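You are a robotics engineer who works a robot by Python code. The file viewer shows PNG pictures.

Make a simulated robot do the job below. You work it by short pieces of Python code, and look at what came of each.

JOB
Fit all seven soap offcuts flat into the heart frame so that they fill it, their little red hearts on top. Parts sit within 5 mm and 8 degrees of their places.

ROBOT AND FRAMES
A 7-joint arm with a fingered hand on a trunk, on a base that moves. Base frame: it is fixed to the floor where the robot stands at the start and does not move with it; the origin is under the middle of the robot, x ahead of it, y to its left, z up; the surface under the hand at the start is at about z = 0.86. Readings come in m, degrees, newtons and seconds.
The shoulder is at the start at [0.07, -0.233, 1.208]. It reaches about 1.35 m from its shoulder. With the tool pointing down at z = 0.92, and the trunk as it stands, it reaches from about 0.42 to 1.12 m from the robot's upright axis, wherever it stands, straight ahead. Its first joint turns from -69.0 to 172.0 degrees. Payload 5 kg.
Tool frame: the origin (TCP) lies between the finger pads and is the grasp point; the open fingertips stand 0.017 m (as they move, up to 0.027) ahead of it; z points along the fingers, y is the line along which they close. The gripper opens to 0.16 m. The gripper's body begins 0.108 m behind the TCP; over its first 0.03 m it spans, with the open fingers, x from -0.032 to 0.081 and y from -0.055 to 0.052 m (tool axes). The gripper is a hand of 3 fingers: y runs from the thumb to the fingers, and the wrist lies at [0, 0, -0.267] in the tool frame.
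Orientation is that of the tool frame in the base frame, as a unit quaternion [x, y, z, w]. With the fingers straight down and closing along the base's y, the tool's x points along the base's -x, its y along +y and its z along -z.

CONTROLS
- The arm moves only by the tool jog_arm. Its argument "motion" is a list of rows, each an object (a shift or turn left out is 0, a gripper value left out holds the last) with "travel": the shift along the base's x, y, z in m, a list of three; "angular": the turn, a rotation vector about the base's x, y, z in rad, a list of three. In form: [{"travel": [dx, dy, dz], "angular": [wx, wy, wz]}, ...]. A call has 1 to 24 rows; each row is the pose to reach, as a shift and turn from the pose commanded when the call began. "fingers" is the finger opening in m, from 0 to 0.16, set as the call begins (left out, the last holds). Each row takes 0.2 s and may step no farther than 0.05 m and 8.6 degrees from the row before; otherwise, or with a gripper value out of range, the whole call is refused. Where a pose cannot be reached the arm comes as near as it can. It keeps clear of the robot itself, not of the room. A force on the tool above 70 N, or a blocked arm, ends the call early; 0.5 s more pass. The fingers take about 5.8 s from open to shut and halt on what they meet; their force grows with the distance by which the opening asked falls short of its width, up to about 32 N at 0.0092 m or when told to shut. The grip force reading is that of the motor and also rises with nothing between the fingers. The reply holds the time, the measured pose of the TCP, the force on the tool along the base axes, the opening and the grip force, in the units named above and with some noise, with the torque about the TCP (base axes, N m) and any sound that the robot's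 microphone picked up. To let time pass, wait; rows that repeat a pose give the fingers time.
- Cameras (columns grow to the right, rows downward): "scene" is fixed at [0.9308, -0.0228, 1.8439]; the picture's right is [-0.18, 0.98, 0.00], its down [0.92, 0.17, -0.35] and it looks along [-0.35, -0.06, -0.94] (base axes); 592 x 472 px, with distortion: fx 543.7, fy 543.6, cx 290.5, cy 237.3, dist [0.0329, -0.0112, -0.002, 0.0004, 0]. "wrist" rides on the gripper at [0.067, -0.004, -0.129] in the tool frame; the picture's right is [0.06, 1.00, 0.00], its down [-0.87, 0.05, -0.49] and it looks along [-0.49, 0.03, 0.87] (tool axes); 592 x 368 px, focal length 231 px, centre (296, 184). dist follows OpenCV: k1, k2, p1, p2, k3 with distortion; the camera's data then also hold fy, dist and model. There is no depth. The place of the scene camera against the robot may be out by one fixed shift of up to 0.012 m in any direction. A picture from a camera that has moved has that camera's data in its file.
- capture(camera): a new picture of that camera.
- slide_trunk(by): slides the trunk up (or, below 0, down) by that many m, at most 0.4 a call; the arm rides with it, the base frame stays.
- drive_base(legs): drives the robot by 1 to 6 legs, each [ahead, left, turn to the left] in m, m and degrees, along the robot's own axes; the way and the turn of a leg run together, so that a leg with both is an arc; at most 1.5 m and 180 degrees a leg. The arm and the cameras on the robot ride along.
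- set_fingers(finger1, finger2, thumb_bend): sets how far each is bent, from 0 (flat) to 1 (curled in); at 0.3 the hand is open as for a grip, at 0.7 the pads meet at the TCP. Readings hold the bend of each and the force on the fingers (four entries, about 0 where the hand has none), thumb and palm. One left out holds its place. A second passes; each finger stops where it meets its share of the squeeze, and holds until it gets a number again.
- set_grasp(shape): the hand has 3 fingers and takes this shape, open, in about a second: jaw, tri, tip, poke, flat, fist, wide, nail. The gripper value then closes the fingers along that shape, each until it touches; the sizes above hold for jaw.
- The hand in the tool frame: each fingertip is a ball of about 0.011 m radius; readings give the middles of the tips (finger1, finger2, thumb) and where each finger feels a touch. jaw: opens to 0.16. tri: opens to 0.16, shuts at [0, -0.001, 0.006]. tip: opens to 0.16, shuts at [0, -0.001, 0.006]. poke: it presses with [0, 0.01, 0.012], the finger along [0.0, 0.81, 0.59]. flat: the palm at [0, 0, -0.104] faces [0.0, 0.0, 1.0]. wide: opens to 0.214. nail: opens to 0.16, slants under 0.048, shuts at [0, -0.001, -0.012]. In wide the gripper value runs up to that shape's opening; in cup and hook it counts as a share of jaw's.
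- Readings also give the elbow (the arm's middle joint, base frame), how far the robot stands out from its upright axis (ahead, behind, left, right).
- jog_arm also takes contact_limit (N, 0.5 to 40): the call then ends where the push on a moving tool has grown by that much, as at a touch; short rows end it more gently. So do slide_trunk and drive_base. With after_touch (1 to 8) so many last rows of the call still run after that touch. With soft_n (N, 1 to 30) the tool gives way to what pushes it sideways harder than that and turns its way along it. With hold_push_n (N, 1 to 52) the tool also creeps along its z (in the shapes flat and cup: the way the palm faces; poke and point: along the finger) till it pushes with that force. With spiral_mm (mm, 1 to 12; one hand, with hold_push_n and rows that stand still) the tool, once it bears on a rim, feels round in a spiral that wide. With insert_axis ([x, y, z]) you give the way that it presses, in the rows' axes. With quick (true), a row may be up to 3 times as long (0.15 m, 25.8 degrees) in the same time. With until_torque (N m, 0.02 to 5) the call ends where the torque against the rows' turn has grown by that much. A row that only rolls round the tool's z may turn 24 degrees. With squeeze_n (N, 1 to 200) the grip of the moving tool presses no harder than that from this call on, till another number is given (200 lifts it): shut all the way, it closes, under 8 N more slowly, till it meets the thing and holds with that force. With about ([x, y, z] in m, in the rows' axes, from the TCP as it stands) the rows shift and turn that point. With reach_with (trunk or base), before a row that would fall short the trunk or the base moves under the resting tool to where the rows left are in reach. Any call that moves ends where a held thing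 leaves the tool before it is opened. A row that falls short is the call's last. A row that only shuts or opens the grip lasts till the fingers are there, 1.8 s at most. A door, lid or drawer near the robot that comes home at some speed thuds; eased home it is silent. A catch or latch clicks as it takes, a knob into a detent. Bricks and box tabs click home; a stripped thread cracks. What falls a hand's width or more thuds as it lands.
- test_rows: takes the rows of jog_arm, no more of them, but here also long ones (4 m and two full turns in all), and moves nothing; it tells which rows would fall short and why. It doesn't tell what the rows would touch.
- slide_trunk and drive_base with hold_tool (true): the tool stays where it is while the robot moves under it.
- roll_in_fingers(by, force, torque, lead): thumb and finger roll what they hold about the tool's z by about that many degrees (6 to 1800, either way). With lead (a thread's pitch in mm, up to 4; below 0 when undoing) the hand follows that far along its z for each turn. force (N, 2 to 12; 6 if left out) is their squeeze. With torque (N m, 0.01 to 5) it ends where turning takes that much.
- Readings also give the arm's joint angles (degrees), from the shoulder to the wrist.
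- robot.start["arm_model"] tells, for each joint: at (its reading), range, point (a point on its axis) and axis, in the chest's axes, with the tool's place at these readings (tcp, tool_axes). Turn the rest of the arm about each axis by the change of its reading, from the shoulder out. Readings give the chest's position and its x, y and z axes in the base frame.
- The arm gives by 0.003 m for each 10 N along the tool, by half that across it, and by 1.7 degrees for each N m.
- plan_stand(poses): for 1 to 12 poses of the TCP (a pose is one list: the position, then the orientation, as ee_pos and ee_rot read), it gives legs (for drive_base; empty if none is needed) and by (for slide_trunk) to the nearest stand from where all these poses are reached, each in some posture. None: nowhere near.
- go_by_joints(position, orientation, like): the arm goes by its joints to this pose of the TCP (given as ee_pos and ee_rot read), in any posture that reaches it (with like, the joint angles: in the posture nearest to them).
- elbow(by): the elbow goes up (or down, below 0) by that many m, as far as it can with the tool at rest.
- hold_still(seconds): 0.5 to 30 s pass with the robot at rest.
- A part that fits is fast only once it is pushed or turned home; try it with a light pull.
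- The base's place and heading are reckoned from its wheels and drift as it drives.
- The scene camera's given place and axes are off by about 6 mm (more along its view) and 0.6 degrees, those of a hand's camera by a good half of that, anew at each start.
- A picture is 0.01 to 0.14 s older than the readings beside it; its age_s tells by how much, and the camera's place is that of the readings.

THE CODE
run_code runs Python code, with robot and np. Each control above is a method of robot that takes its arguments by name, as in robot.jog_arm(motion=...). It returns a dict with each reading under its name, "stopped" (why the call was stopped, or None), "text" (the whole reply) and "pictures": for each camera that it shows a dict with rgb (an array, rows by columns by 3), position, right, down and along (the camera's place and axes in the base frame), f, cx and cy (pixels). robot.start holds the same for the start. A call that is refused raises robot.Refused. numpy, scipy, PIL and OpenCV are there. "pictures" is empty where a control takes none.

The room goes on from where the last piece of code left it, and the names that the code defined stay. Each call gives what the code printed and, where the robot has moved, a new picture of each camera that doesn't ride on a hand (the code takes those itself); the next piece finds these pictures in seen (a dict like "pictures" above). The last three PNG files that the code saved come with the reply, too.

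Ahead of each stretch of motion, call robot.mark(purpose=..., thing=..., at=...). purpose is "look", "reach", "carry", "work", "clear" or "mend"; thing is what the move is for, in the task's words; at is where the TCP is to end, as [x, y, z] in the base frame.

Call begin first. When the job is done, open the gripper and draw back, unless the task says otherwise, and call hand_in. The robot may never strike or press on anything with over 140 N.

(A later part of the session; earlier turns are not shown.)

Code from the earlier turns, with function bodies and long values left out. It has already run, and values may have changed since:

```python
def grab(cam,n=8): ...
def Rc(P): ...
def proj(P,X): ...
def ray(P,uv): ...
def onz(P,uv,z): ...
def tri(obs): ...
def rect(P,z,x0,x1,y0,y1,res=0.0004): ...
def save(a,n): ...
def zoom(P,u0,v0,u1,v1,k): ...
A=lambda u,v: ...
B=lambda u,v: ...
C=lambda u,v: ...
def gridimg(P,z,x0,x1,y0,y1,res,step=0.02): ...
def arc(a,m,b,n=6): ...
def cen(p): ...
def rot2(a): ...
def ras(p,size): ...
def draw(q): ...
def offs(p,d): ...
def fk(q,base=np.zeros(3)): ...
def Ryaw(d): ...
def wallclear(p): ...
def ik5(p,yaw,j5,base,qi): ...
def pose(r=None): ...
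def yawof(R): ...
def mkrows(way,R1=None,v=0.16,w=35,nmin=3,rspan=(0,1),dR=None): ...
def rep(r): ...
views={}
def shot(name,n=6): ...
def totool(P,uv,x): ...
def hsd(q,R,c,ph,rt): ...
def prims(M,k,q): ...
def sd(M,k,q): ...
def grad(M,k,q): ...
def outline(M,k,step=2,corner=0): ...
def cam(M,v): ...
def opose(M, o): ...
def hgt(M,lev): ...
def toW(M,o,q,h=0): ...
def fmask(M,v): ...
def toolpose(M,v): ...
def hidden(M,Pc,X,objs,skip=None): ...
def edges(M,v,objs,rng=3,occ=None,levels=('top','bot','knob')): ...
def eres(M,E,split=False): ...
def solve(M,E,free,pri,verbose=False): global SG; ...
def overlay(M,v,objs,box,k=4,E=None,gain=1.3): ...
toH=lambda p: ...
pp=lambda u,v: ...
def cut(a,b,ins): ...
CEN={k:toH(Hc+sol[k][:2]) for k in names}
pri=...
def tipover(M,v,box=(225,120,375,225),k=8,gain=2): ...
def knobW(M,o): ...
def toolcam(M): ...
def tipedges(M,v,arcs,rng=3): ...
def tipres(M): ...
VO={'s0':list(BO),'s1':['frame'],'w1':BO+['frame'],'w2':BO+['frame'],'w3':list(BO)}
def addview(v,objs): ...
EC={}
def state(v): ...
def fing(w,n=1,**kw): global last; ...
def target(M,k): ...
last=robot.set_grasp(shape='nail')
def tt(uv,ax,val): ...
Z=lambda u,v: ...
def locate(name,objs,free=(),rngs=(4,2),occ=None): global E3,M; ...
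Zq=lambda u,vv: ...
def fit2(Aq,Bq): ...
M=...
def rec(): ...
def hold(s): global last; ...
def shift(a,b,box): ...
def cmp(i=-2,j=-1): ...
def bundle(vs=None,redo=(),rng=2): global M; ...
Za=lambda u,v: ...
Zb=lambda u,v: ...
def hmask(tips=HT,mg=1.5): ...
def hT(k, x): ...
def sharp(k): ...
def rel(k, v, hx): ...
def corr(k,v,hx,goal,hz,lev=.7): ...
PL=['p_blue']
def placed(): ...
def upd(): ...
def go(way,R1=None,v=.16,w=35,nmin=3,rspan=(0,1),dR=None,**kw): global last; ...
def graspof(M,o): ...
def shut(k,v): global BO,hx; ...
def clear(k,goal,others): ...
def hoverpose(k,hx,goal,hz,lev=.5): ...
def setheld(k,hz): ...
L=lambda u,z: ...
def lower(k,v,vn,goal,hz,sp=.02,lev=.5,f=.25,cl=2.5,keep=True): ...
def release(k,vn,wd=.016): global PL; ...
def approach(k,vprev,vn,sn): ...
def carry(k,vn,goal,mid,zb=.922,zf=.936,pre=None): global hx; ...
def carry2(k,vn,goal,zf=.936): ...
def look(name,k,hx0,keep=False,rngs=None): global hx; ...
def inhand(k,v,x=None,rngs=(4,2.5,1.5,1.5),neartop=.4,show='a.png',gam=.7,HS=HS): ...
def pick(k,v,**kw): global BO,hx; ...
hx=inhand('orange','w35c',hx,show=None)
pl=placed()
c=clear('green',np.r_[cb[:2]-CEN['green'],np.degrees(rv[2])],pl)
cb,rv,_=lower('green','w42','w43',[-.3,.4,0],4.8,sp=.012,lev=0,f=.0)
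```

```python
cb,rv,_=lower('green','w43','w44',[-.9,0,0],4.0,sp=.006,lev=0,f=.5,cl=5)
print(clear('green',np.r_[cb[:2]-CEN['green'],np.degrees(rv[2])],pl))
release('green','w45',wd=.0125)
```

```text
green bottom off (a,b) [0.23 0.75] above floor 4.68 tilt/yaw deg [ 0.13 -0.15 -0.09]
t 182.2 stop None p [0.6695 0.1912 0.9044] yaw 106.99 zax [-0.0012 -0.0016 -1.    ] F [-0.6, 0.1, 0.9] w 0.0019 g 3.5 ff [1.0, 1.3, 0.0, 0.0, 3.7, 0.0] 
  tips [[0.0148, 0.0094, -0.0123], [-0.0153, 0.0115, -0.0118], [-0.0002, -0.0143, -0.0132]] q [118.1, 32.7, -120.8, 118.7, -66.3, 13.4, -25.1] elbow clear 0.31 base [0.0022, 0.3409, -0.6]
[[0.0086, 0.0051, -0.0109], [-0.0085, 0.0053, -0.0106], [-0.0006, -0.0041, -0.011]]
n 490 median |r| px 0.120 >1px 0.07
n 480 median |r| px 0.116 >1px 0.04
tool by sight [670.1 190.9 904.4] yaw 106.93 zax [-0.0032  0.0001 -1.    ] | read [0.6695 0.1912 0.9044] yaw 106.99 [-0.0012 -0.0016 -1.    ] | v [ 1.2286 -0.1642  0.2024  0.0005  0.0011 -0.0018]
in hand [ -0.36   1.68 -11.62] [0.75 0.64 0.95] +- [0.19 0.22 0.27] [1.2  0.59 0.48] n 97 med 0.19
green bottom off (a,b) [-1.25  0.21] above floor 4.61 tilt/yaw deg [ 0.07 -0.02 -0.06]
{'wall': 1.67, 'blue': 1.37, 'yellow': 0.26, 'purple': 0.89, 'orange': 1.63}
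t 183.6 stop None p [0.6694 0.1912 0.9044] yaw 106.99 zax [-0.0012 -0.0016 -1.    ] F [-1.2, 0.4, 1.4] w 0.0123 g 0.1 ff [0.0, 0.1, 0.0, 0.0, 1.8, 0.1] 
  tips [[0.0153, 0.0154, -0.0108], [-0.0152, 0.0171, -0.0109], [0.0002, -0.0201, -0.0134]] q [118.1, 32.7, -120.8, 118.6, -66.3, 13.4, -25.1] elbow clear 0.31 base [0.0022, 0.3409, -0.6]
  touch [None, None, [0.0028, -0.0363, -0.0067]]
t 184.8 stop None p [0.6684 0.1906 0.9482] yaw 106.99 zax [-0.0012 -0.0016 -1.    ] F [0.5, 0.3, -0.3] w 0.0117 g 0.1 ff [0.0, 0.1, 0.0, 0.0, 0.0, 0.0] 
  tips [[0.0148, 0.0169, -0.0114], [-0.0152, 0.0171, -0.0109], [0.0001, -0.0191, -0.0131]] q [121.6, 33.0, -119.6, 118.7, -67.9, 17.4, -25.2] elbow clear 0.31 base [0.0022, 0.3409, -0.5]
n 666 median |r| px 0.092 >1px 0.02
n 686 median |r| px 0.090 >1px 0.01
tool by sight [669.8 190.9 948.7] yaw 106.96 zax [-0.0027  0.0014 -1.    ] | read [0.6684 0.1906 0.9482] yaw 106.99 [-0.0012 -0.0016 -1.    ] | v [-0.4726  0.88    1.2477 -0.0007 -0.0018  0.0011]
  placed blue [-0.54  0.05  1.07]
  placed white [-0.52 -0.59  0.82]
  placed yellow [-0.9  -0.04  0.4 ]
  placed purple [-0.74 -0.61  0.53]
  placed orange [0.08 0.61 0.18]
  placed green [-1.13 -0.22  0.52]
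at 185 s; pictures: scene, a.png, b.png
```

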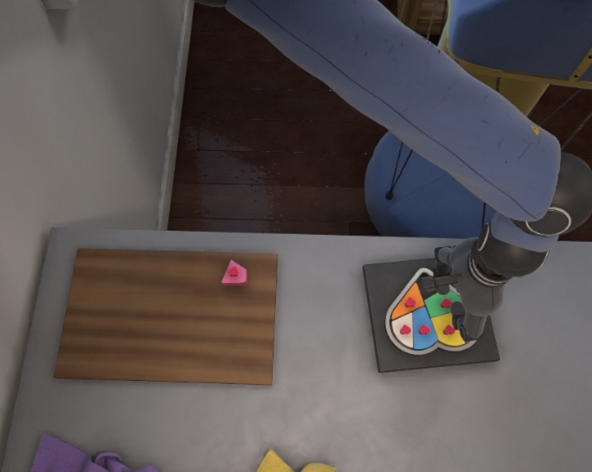

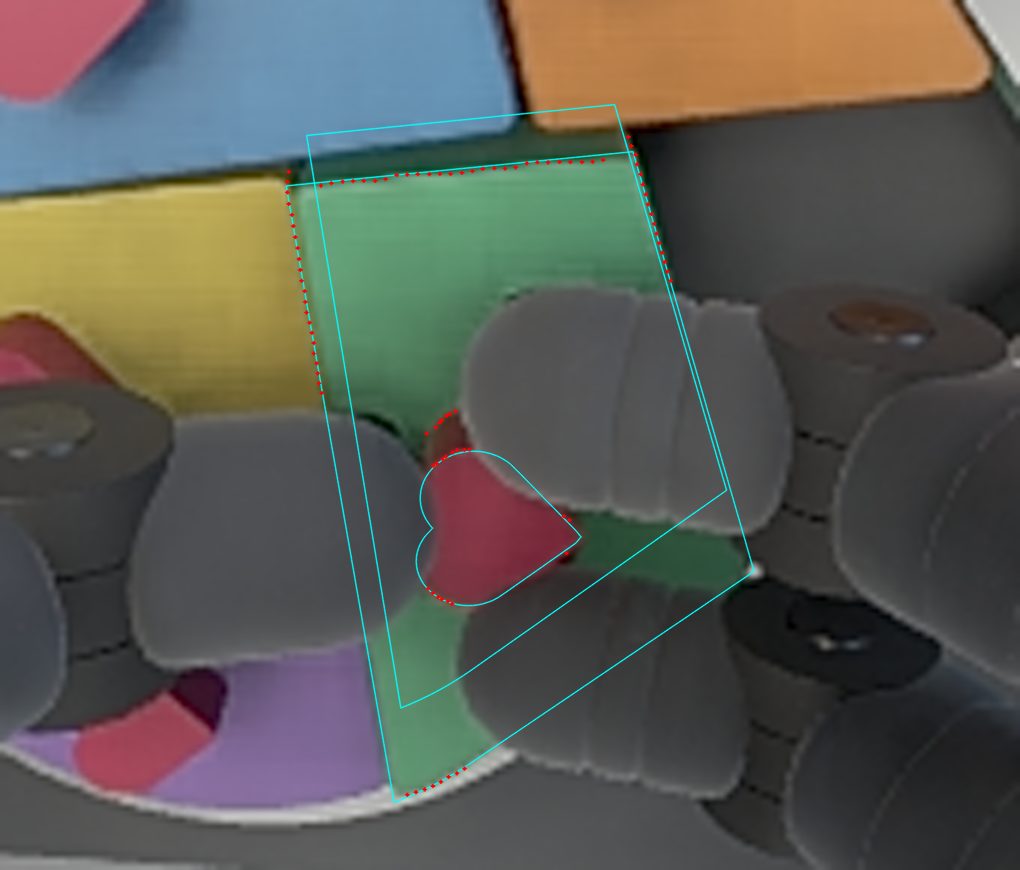

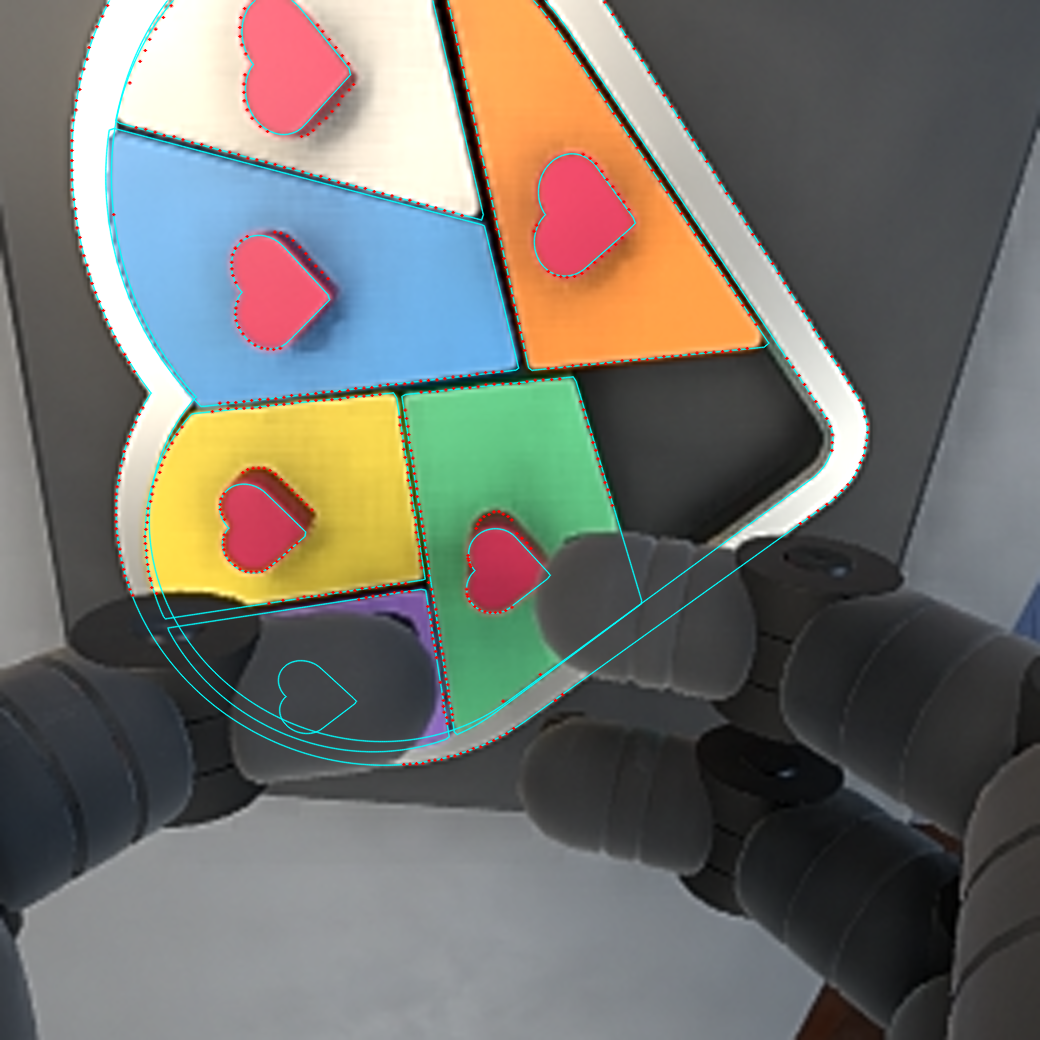

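```python
approach('pink','w45','w46','s9')
```

```text
tool by sight [669.8 190.9 948.7] yaw 106.96 zax [-0.0027  0.0014 -1.    ] | read [0.6684 0.1906 0.9482] yaw 106.99 [-0.0012 -0.0016 -1.    ] | v [-0.4726  0.88    1.2477 -0.0007 -0.0018  0.0011]
t 189.5 stop None p [ 0.6705 -0.1912  0.9276] yaw -32.88 zax [-0.0102  0.0009 -0.9999] F [0.4, -0.6, 0.1] w 0.0117 g 0.0 ff [0.0, 0.0, 0.1, 0.0, 0.0, 0.0] 
  tips [[0.0148, 0.0169, -0.0114], [-0.0152, 0.0171, -0.0109], [0.0001, -0.0191, -0.0131]] q [125.0, 65.0, -126.6, 107.8, -82.0, 12.1, 71.5] elbow clear 0.13 base [0.0022, 0.3409, -0.6]
n 102 median |r| px 0.071 >1px 0.00
n 100 median |r| px 0.076 >1px 0.00
tool by sight [ 671.9 -191.3  927.4] yaw -33.03 zax [-0.0068  0.0015 -1.    ] | read [ 0.6705 -0.1912  0.9276] yaw -32.88 [-0.0102  0.0009 -0.9999] | v [-0.4512 -0.2603 -0.9301  0.0001 -0.0006  0.0004]
n 14403 median |r| px 0.073 >1px 0.00
  z [887.593  893.0642 900.7602] [0.447 0.428 0.427]
  cw [ 3.4759  1.5741 -1.372  -0.0026  0.0008  0.0015] [0.154 0.196 0.361 0.001 0.001 0.001]
  heart [45.9092 31.0285  0.787   8.4824] [0.039 0.029 0.    0.084]
  wall [6.7463] [0.028]
  gap [2.6254 0.7002] [0.056 0.029]
  h [18.7471 10.5788 11.0454] [  0.057   0.076 100.   ]
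  knob [5.1818 3.5763 0.7992] [0.036 0.049 0.002]
  bias [0.0008 0.0809] [0.02  0.023]
  frame [700.5368 175.076    3.4176] [0.151 0.158 0.001]
  tilt [-0.0001 -0.001 ] [0.001 0.001]
  placed blue [-0.56  0.04  1.12]
  placed white [-0.5  -0.58  0.88]
  placed yellow [-0.93 -0.07  0.38]
  placed purple [-0.73 -0.65  0.54]
  placed orange [0.08 0.66 0.2 ]
  placed green [-1.1  -0.21  0.51]
at 190 s; pictures: scene, a.png
```

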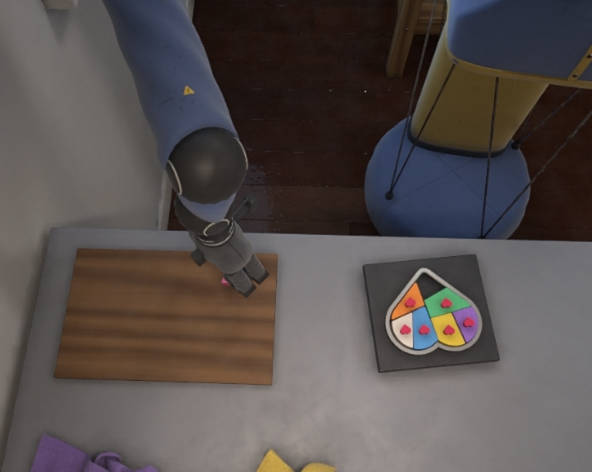

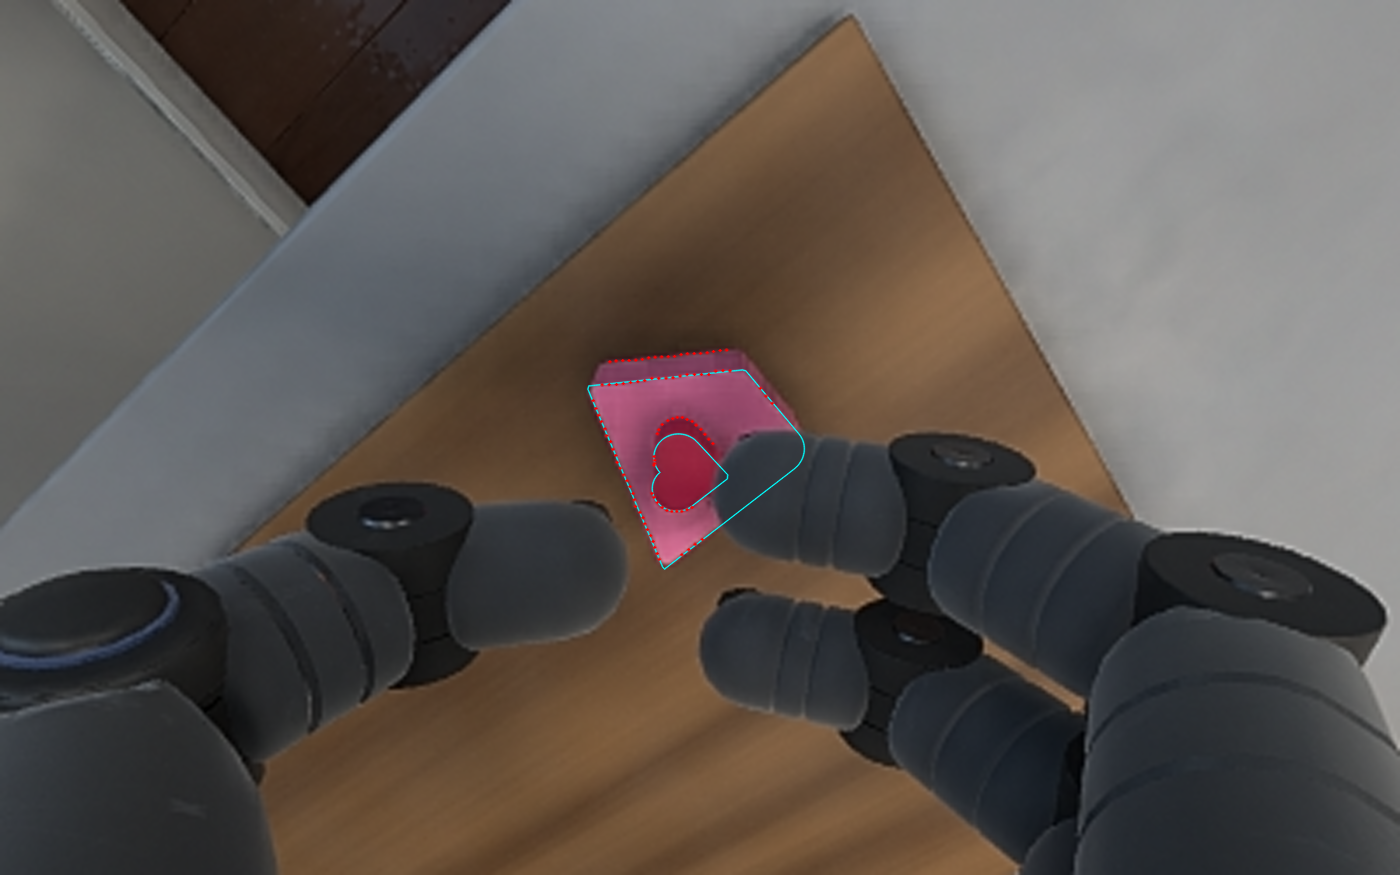

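```python
pick('pink','w46',fingers=.009)
pl=placed()
for gl in ([0,0,0],[-.6,0,0],[-.6,.2,0],[-.9,.1,0]): print(gl,clear('pink',np.array(gl),pl))
```

```text
tool by sight [ 672.  -191.3  927.4] yaw -33.02 zax [-0.0067  0.0014 -1.    ] | read [ 0.6705 -0.1912  0.9276] yaw -32.88 [-0.0102  0.0009 -0.9999] | v [-0.4306 -0.2096 -0.9446  0.0001 -0.0005  0.0004]
d [-0.0010139   0.00011985 -0.04232719]
t 192.5 stop stopped in row 11: the force on the tool changed by as much as was asked; the commanded pose now lies on the row's line, as far along as the tool got p [ 0.67   -0.1916  0.8863] yaw -33.24 zax [-0.0013  0.0025 -1.    ] F [-1.1, 0.8, 0.0] w 0.0094 g 0.1 ff [0.0, 0.0, 0.0, 0.0, 0.0, 0.0] 
  tips [[0.0142, 0.015, -0.0118], [-0.0144, 0.0149, -0.0126], [-0.0001, -0.0166, -0.0125]] q [121.3, 65.8, -126.6, 108.2, -79.0, 9.2, 72.2] elbow clear 0.12 base [0.0022, 0.3409, -0.6]
None
n 50 median |r| px 0.146 >1px 0.04
n 47 median |r| px 0.133 >1px 0.00
tool by sight [ 671.  -191.8  886.7] yaw -33.50 zax [ 0.0012  0.004  -1.    ] | read [ 0.67   -0.1916  0.8863] yaw -33.24 [-0.0013  0.0025 -1.    ] | v [-0.4154 -0.3654 -0.014   0.0005 -0.0005  0.0001]
grasp error [ 0.  -0.6 -0.9]
t 193.7 stop None p [ 0.6698 -0.1911  0.8858] yaw -33.24 zax [-0.0013  0.0025 -1.    ] F [1.1, 0.3, 2.6] w 0.0033 g 3.0 ff [1.1, 1.7, 0.0, 0.1, 2.7, 0.0] 
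  tips [[0.0155, 0.012, -0.012], [-0.0148, 0.0107, -0.0123], [-0.0004, -0.0128, -0.0125]] q [121.2, 65.8, -126.6, 108.2, -78.9, 9.1, 72.2] elbow clear 0.12 base [0.0022, 0.3409, -0.5]
  touch [[0.0079, 0.0057, -0.0123], [-0.0116, 0.0081, -0.0073], [-0.0002, -0.0056, -0.0089]]
in hand [ -0.04   2.44 -11.35] [-0.7  -0.2   1.09] +- [0.28 0.21 0.36] [0.72 0.55 0.48] n 84 med 0.16
t 194.7 stop None p [ 0.6685 -0.1897  0.8951] yaw -33.24 zax [-0.0013  0.0025 -1.    ] F [1.0, 0.2, -0.3] w 0.0031 g 3.0 ff [0.9, 1.0, 0.0, 0.0, 1.8, 0.1] 
  tips [[0.0155, 0.012, -0.012], [-0.0148, 0.0107, -0.0123], [-0.0004, -0.0128, -0.0125]] q [121.7, 65.8, -126.1, 108.3, -79.7, 9.6, 72.2] elbow clear 0.13 base [0.0022, 0.3409, -0.6]
[[0.0078, 0.006, -0.0116], [-0.0088, 0.0059, -0.0105], [0.0002, -0.0028, -0.0113]]
in hand [ -0.09   2.42 -11.31] [-0.9  -0.08  1.14] +- [0.28 0.21 0.37] [0.72 0.55 0.49] n 81 med 0.19
  placed blue [-0.56  0.04  1.12]
  placed white [-0.5  -0.58  0.88]
  placed yellow [-0.93 -0.07  0.38]
  placed purple [-0.73 -0.65  0.54]
  placed orange [0.08 0.66 0.2 ]
  placed green [-1.1  -0.21  0.51]
[0, 0, 0] {'wall': 0.88, 'orange': 2.02, 'green': 2.33}
[-0.6, 0, 0] {'wall': 1.3, 'orange': 1.91, 'green': 1.78}
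[-0.6, 0.2, 0] {'wall': 1.16, 'orange': 1.72, 'green': 1.86}
[-0.9, 0.1, 0] {'wall': 1.44, 'orange': 1.76, 'green': 1.54}
at 195 s; pictures: scene, b.png, a.png
```

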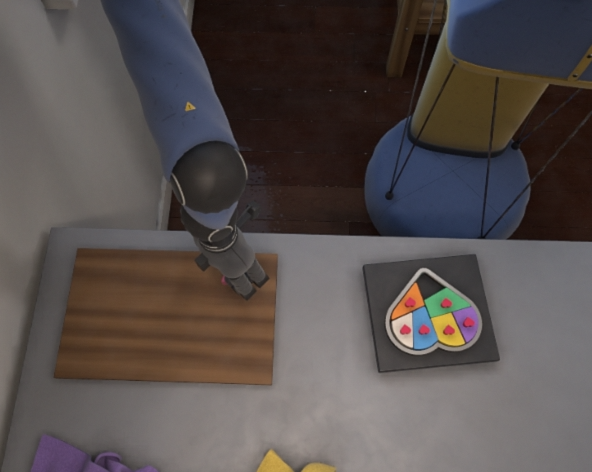

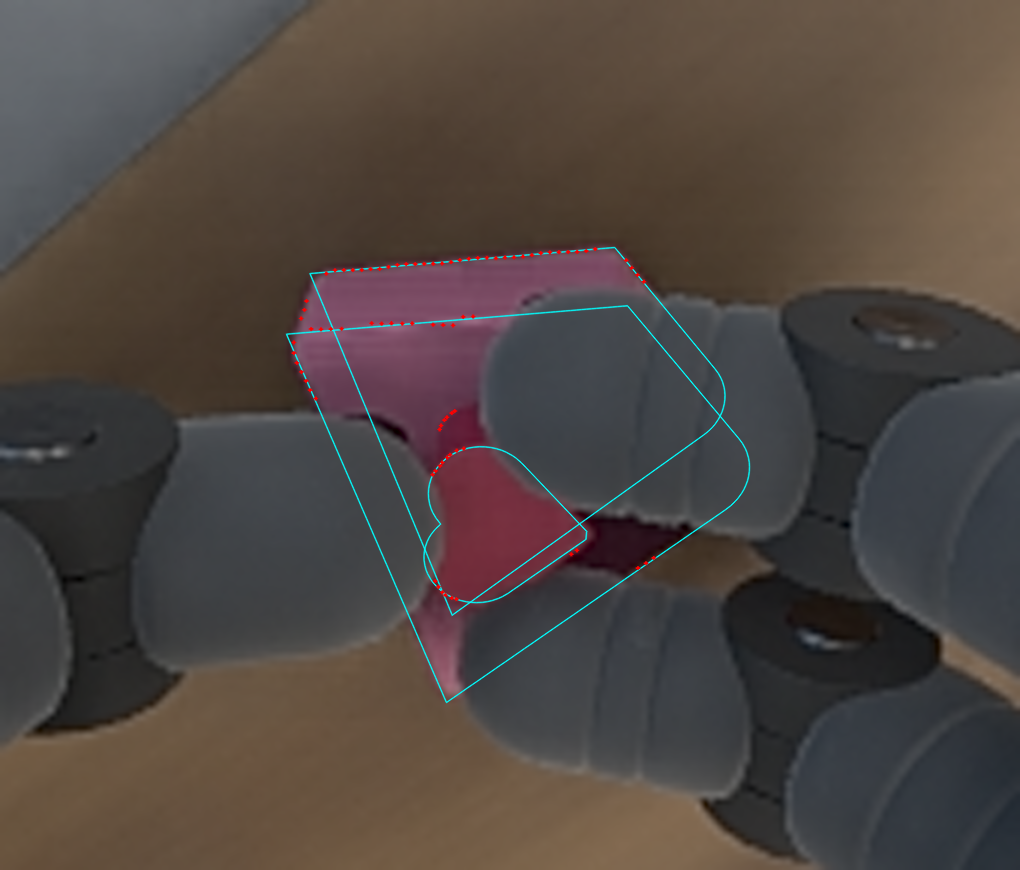

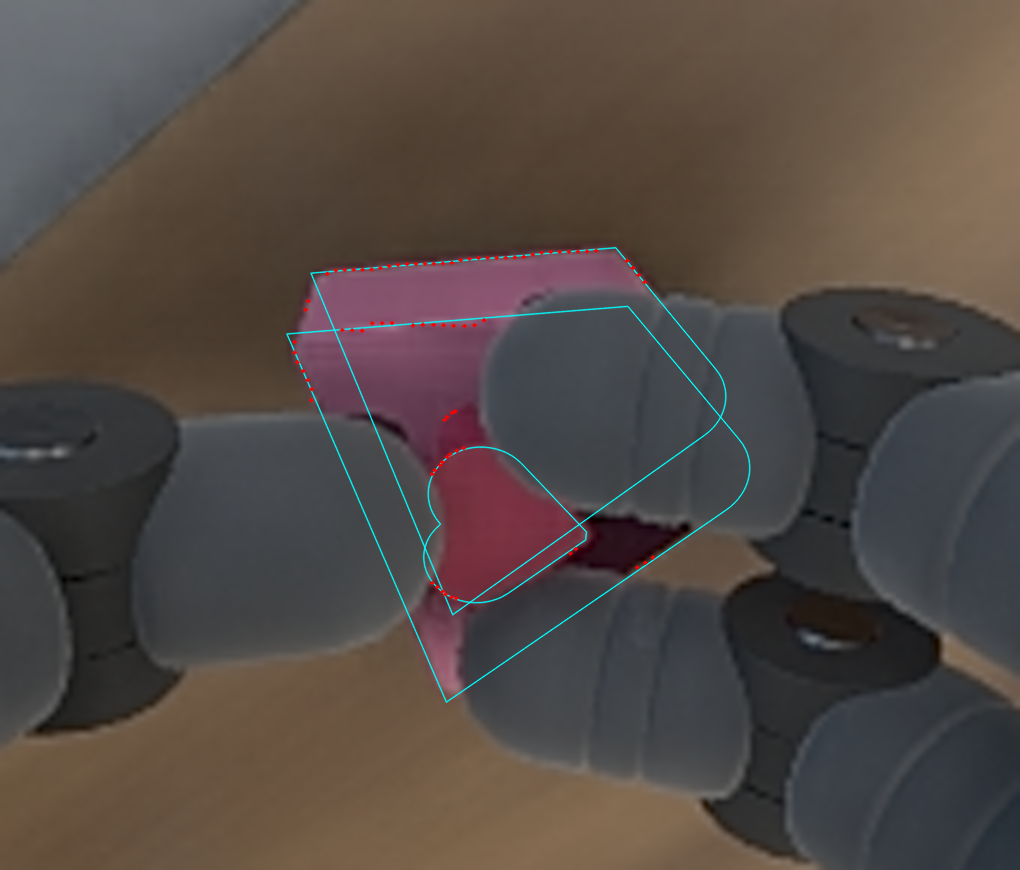

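```python
carry('pink','w47',[.2,-.5,0],[.657,-.02],zb=.903)
cb,rv,_=rel('pink','w47',hx);print(clear('pink',np.r_[cb[:2]-CEN['pink'],np.degrees(rv[2])],pl))
```

```text
t 198.8 stop None p [ 0.6583 -0.0216  0.9034] yaw 36.83 zax [-0.0038 -0.0013 -1.    ] F [0.0, 0.2, 0.1] w 0.0031 g 3.0 ff [0.9, 1.0, 0.0, 0.1, 1.8, 0.1] 
  tips [[0.0155, 0.012, -0.012], [-0.0148, 0.0107, -0.0123], [-0.0004, -0.0128, -0.0125]] q [120.6, 53.9, -124.2, 118.6, -74.4, 11.0, 23.7] elbow clear 0.18 base [0.0022, 0.3409, -0.5]
[[0.0078, 0.0055, -0.0113], [-0.0081, 0.0056, -0.0111], [-0.0005, -0.0031, -0.0107]]
in hand [ -0.1    2.46 -11.33] [-0.96 -0.16  1.01] +- [0.28 0.21 0.37] [0.74 0.56 0.49] n 85 med 0.19
t 203.3 stop None p [0.6423 0.1628 0.9248] yaw 106.83 zax [ 0.014   0.0021 -0.9999] F [0.3, 0.2, 0.3] w 0.0031 g 2.9 ff [0.9, 1.0, 0.1, 0.0, 1.9, 0.0] 
  tips [[0.0155, 0.012, -0.012], [-0.0148, 0.0107, -0.0123], [-0.0004, -0.0128, -0.0125]] q [119.9, 37.3, -119.6, 123.4, -68.5, 12.9, -24.8] elbow clear 0.28 base [0.0022, 0.3409, -0.5]
[[0.0083, 0.0064, -0.0112], [-0.0084, 0.006, -0.0111], [-0.0001, -0.0034, -0.011]]
n 699 median |r| px 0.110 >1px 0.00
n 709 median |r| px 0.110 >1px 0.01
tool by sight [642.8 161.4 924.2] yaw 106.85 zax [ 0.0102  0.003  -0.9999] | read [0.6423 0.1628 0.9248] yaw 106.83 [ 0.014   0.0021 -0.9999] | v [ 0.2715 -0.4802 -0.9164  0.0016 -0.0005  0.0005]
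in hand [  0.02   2.44 -11.39] [-0.75 -0.23  1.25] +- [0.28 0.2  0.36] [0.7  0.53 0.47] n 86 med 0.16
pink bottom off (a,b) [-0.2   0.15] above floor 24.35 tilt/yaw deg [-0.25 -0.19 -0.21]
pink bottom off (a,b) [-0.2   0.15] above floor 24.35 tilt/yaw deg [-0.25 -0.19 -0.21]
{'wall': 0.87, 'orange': 1.74, 'green': 2.12}
at 203 s; pictures: scene, a.png, b.png
```

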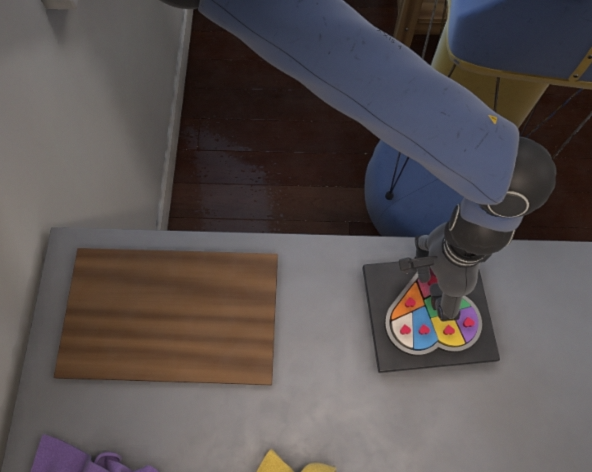

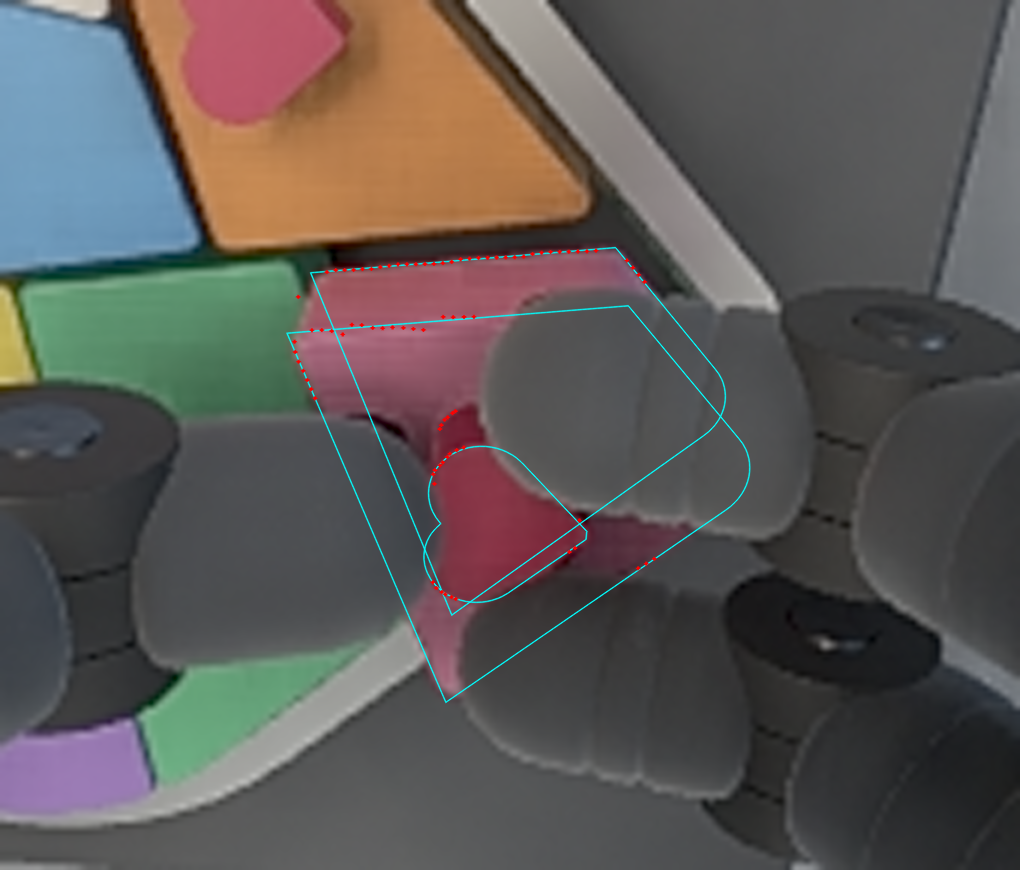

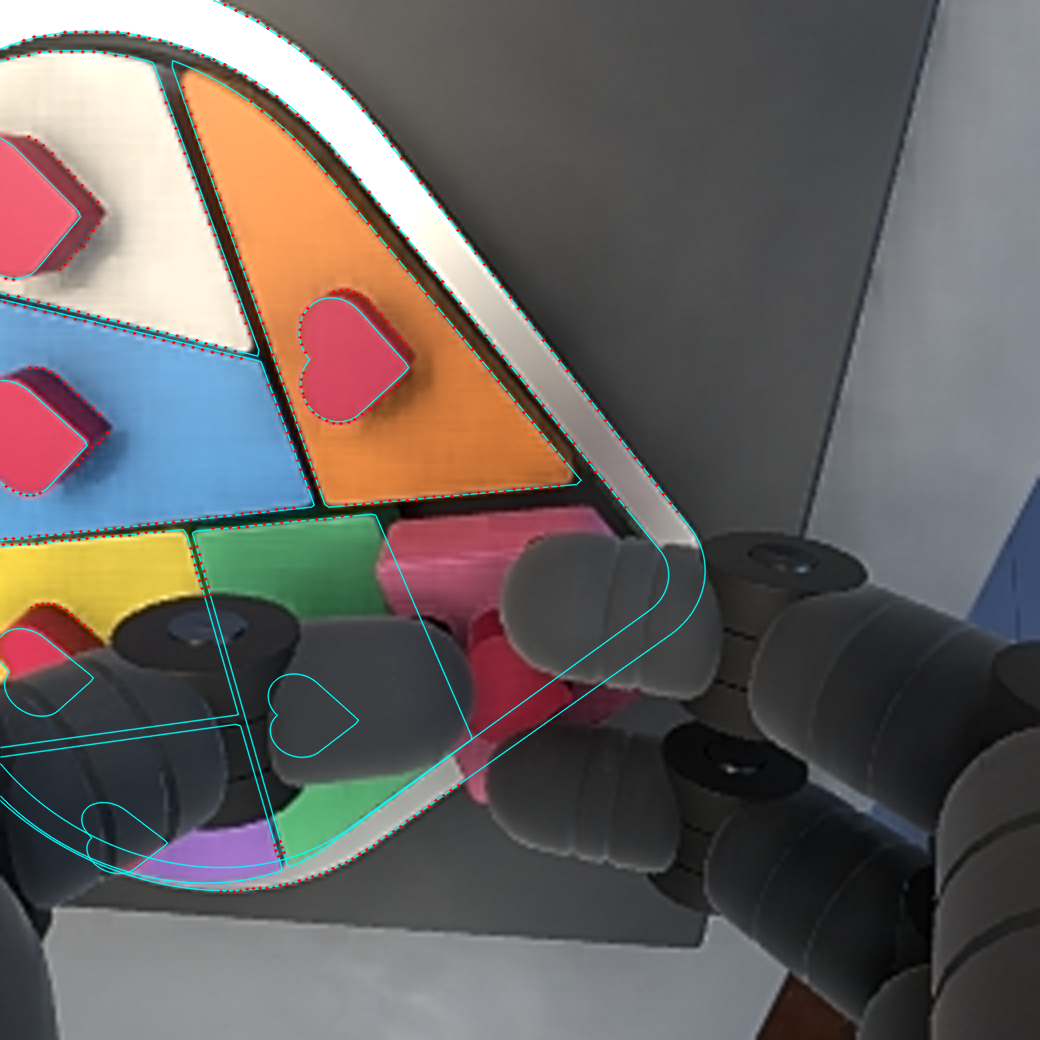

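```python
cb,rv,_=lower('pink','w47','w48',[-.9,.1,0],0.2,sp=.016,lev=0,f=.3)
```

```text
pink bottom off (a,b) [-0.2   0.15] above floor 24.35 tilt/yaw deg [-0.25 -0.19 -0.21]
t 205.8 stop None p [0.6419 0.1622 0.8993] yaw 106.83 zax [ 0.014   0.0021 -0.9999] F [0.7, 0.0, 1.0] w 0.0031 g 2.9 ff [1.0, 1.6, 0.1, 0.0, 2.1, 0.0] 
  tips [[0.0155, 0.012, -0.012], [-0.0148, 0.0107, -0.0123], [-0.0004, -0.0128, -0.0125]] q [118.3, 36.9, -120.8, 123.2, -67.1, 10.8, -24.8] elbow clear 0.29 base [0.0022, 0.3409, -0.6]
[[0.0083, 0.006, -0.012], [-0.0108, 0.0077, -0.0077], [0.0, -0.0041, -0.0104]]
n 549 median |r| px 0.136 >1px 0.07
n 670 median |r| px 0.126 >1px 0.02
tool by sight [643.8 162.1 899.5] yaw 106.84 zax [ 0.011   0.0023 -0.9999] | read [0.6419 0.1622 0.8993] yaw 106.83 [ 0.014   0.0021 -0.9999] | v [-1.441   0.8372  0.3429  0.0001 -0.0009  0.0008]
in hand [ -0.15   2.44 -11.39] [-0.24 -0.37  1.8 ] +- [0.28 0.25 0.37] [1.3  1.49 1.22] n 50 med 0.11
pink bottom off (a,b) [-1.33 -0.22] above floor -0.35 tilt/yaw deg [-0.2  -0.16 -0.23]
at 206 s; pictures: scene, a.png
```

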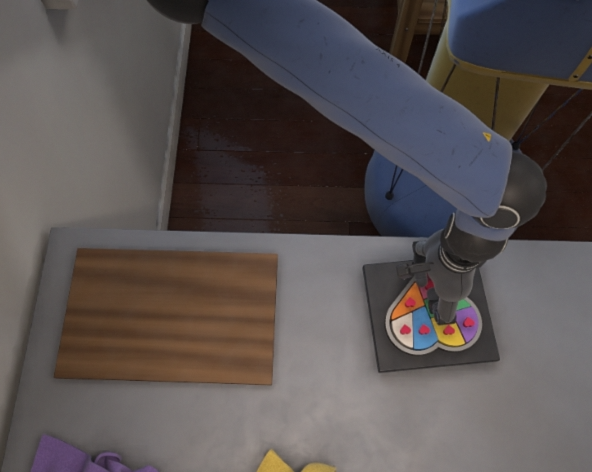

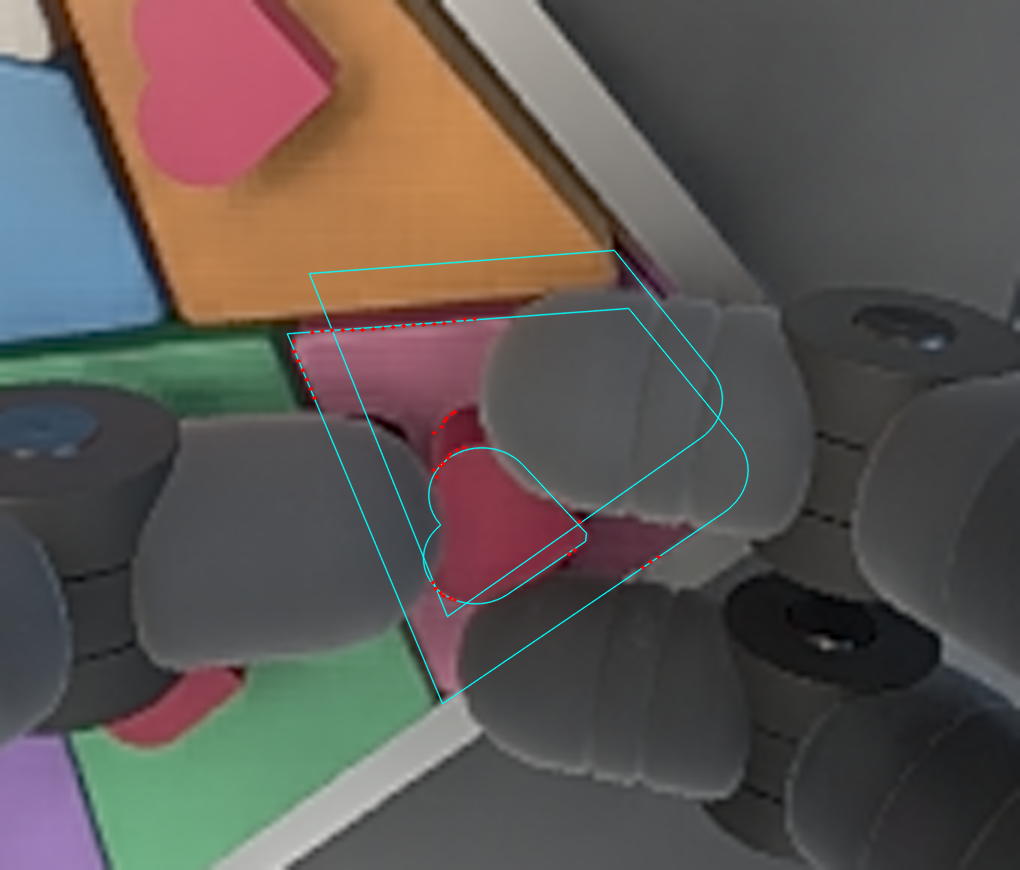

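```python
release('pink','w49',wd=.014)
robot.mark(purpose='clear',thing='heart frame',at=[.635,.215,1.03])
go([[.635,.215,1.03]],v=.1,fingers=.06)
locate('w50',['frame']+PL,rngs=(3,2))
bundle();placed()
N=dict(M);pr2=dict(pri)
for o in PL:
    R_,t_=opose(M,o);top=R_@np.r_[CEN[o.split('_')[1]],0]+t_
    N[o]=np.r_[M[o],top[2],M['tilt']];pr2[o]=(N[o].copy(),np.array([5,5,.2,10,.2,.2]))
N=solve(N,EC['w49']+EC['w50'],PL,pr2,True)
for o in PL: print(o,'top z %.1f +- %.1f'%(N[o][3],SG[o][3]),'tilt deg',np.degrees(N[o][4:]).round(1))
Sf=grab('scene',8)
save(zoom(Sf,350,240,510,385,6)*1.2,'a.png');save(zoom(views['w50'],150,0,400,200,5),'b.png');save(zoom(views['w49'],100,20,400,250,4),'c.png')
```

```text
t 207.1 stop None p [0.6418 0.162  0.8991] yaw 106.83 zax [ 0.014   0.0021 -0.9999] F [-0.3, 1.0, 0.9] w 0.0143 g 0.1 ff [0.4, 0.1, 0.0, 0.0, 0.0, 0.0] 
  tips [[0.014, 0.0172, -0.0114], [-0.0142, 0.0166, -0.012], [0.0001, -0.0195, -0.013]] q [118.3, 36.9, -120.8, 123.2, -67.1, 10.8, -24.8] elbow clear 0.29 base [0.0022, 0.3409, -0.6]
  touch None
t 208.3 stop None p [0.6428 0.162  0.9442] yaw 106.93 zax [ 0.014   0.0021 -0.9999] F [0.2, -0.4, 0.6] w 0.0138 g 0.0 ff [0.0, 0.0, 0.1, 0.0, 0.0, 0.1] 
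  tips [[0.0147, 0.0186, -0.0112], [-0.0147, 0.0167, -0.0107], [0.0001, -0.0195, -0.013]] q [121.7, 37.4, -119.3, 123.4, -68.9, 14.8, -24.8] elbow clear 0.28 base [0.0022, 0.3409, -0.5]
n 868 median |r| px 0.094 >1px 0.00
n 874 median |r| px 0.100 >1px 0.01
tool by sight [643.  161.8 944.4] yaw 106.81 zax [ 0.0116  0.0037 -0.9999] | read [0.6428 0.162  0.9442] yaw 106.93 [ 0.014   0.0021 -0.9999] | v [-0.876  -0.1401 -0.9076  0.0008 -0.0005  0.0011]
  placed blue [-0.57 -0.17  1.42]
  placed white [-0.73 -0.53  0.76]
  placed yellow [-0.98 -0.04  0.29]
  placed purple [-0.73 -0.65  0.54]
  placed orange [0.25 0.57 0.08]
  placed green [-1.46 -0.26  0.05]
  placed pink [-1.01 -0.19 -0.34]
t 210.0 stop None p [0.6351 0.2148 1.0304] yaw 106.93 zax [ 0.014   0.0021 -0.9999] F [-0.4, -0.6, 0.3] w 0.0599 g 0.0 ff [0.0, 0.1, 0.0, 0.1, 0.1, 0.0] 
  tips [[0.0155, 0.0409, -0.0018], [-0.0147, 0.0392, -0.0025], [-0.0002, -0.0425, -0.0045]] q [127.1, 32.9, -114.1, 122.2, -71.3, 23.5, -20.6] elbow clear 0.32 base [0.0022, 0.3409, -0.6]
n 703 median |r| px 0.095 >1px 0.00
n 711 median |r| px 0.092 >1px 0.00
tool by sight [ 635.6  214.8 1030.7] yaw 106.79 zax [ 0.0108  0.0039 -0.9999] | read [0.6351 0.2148 1.0304] yaw 106.93 [ 0.014   0.0021 -0.9999] | v [-0.7395  0.06   -0.8466  0.0007 -0.0008  0.0006]
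n 16467 median |r| px 0.075 >1px 0.00
  z [887.6372 892.8972 900.6133] [0.441 0.42  0.419]
  cw [ 3.4403  1.5969 -1.3893 -0.0023  0.0008  0.0014] [0.147 0.194 0.356 0.001 0.001 0.001]
  heart [45.9437 31.0553  0.7869  8.4896] [0.036 0.026 0.    0.081]
  wall [6.7852] [0.026]
  gap [2.6264 0.724 ] [0.052 0.026]
  h [18.7219 10.5856 11.0511] [  0.056   0.072 100.   ]
  knob [5.1714 3.5929 0.7991] [0.034 0.045 0.002]
  bias [-0.0172  0.0722] [0.019 0.023]
  frame [700.4639 175.1255   3.4179] [0.138 0.144 0.001]
  tilt [-0.0003 -0.001 ] [0.    0.001]
  placed blue [-0.55 -0.21  1.31]
  placed white [-0.74 -0.55  0.89]
  placed yellow [-1.01  0.06  0.13]
  placed purple [-1.   -0.31  0.89]
  placed orange [0.21 0.6  0.1 ]
  placed green [-1.2  -0.11  0.27]
  placed pink [-0.97 -0.1  -0.34]
n 1584 median |r| px 0.079 >1px 0.00
p_blue_w49 top z 900.1 +- 0.2 tilt deg [-0.6 -1.4]
p_white_w49 top z 900.4 +- 0.3 tilt deg [-0.3  1.7]
p_yellow_w49 top z 900.5 +- 0.3 tilt deg [-0.2  0.3]
p_purple_w49 top z 898.2 +- 4.0 tilt deg [ 0.7 -4.3]
p_orange_w49 top z 900.2 +- 0.2 tilt deg [ 0.4 -0.3]
p_green_w49 top z 900.3 +- 0.3 tilt deg [-1.6  1.2]
p_pink_w49 top z 900.3 +- 0.2 tilt deg [-1.  -1.1]
at 210 s; pictures: scene, a.png, b.png, c.png
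```

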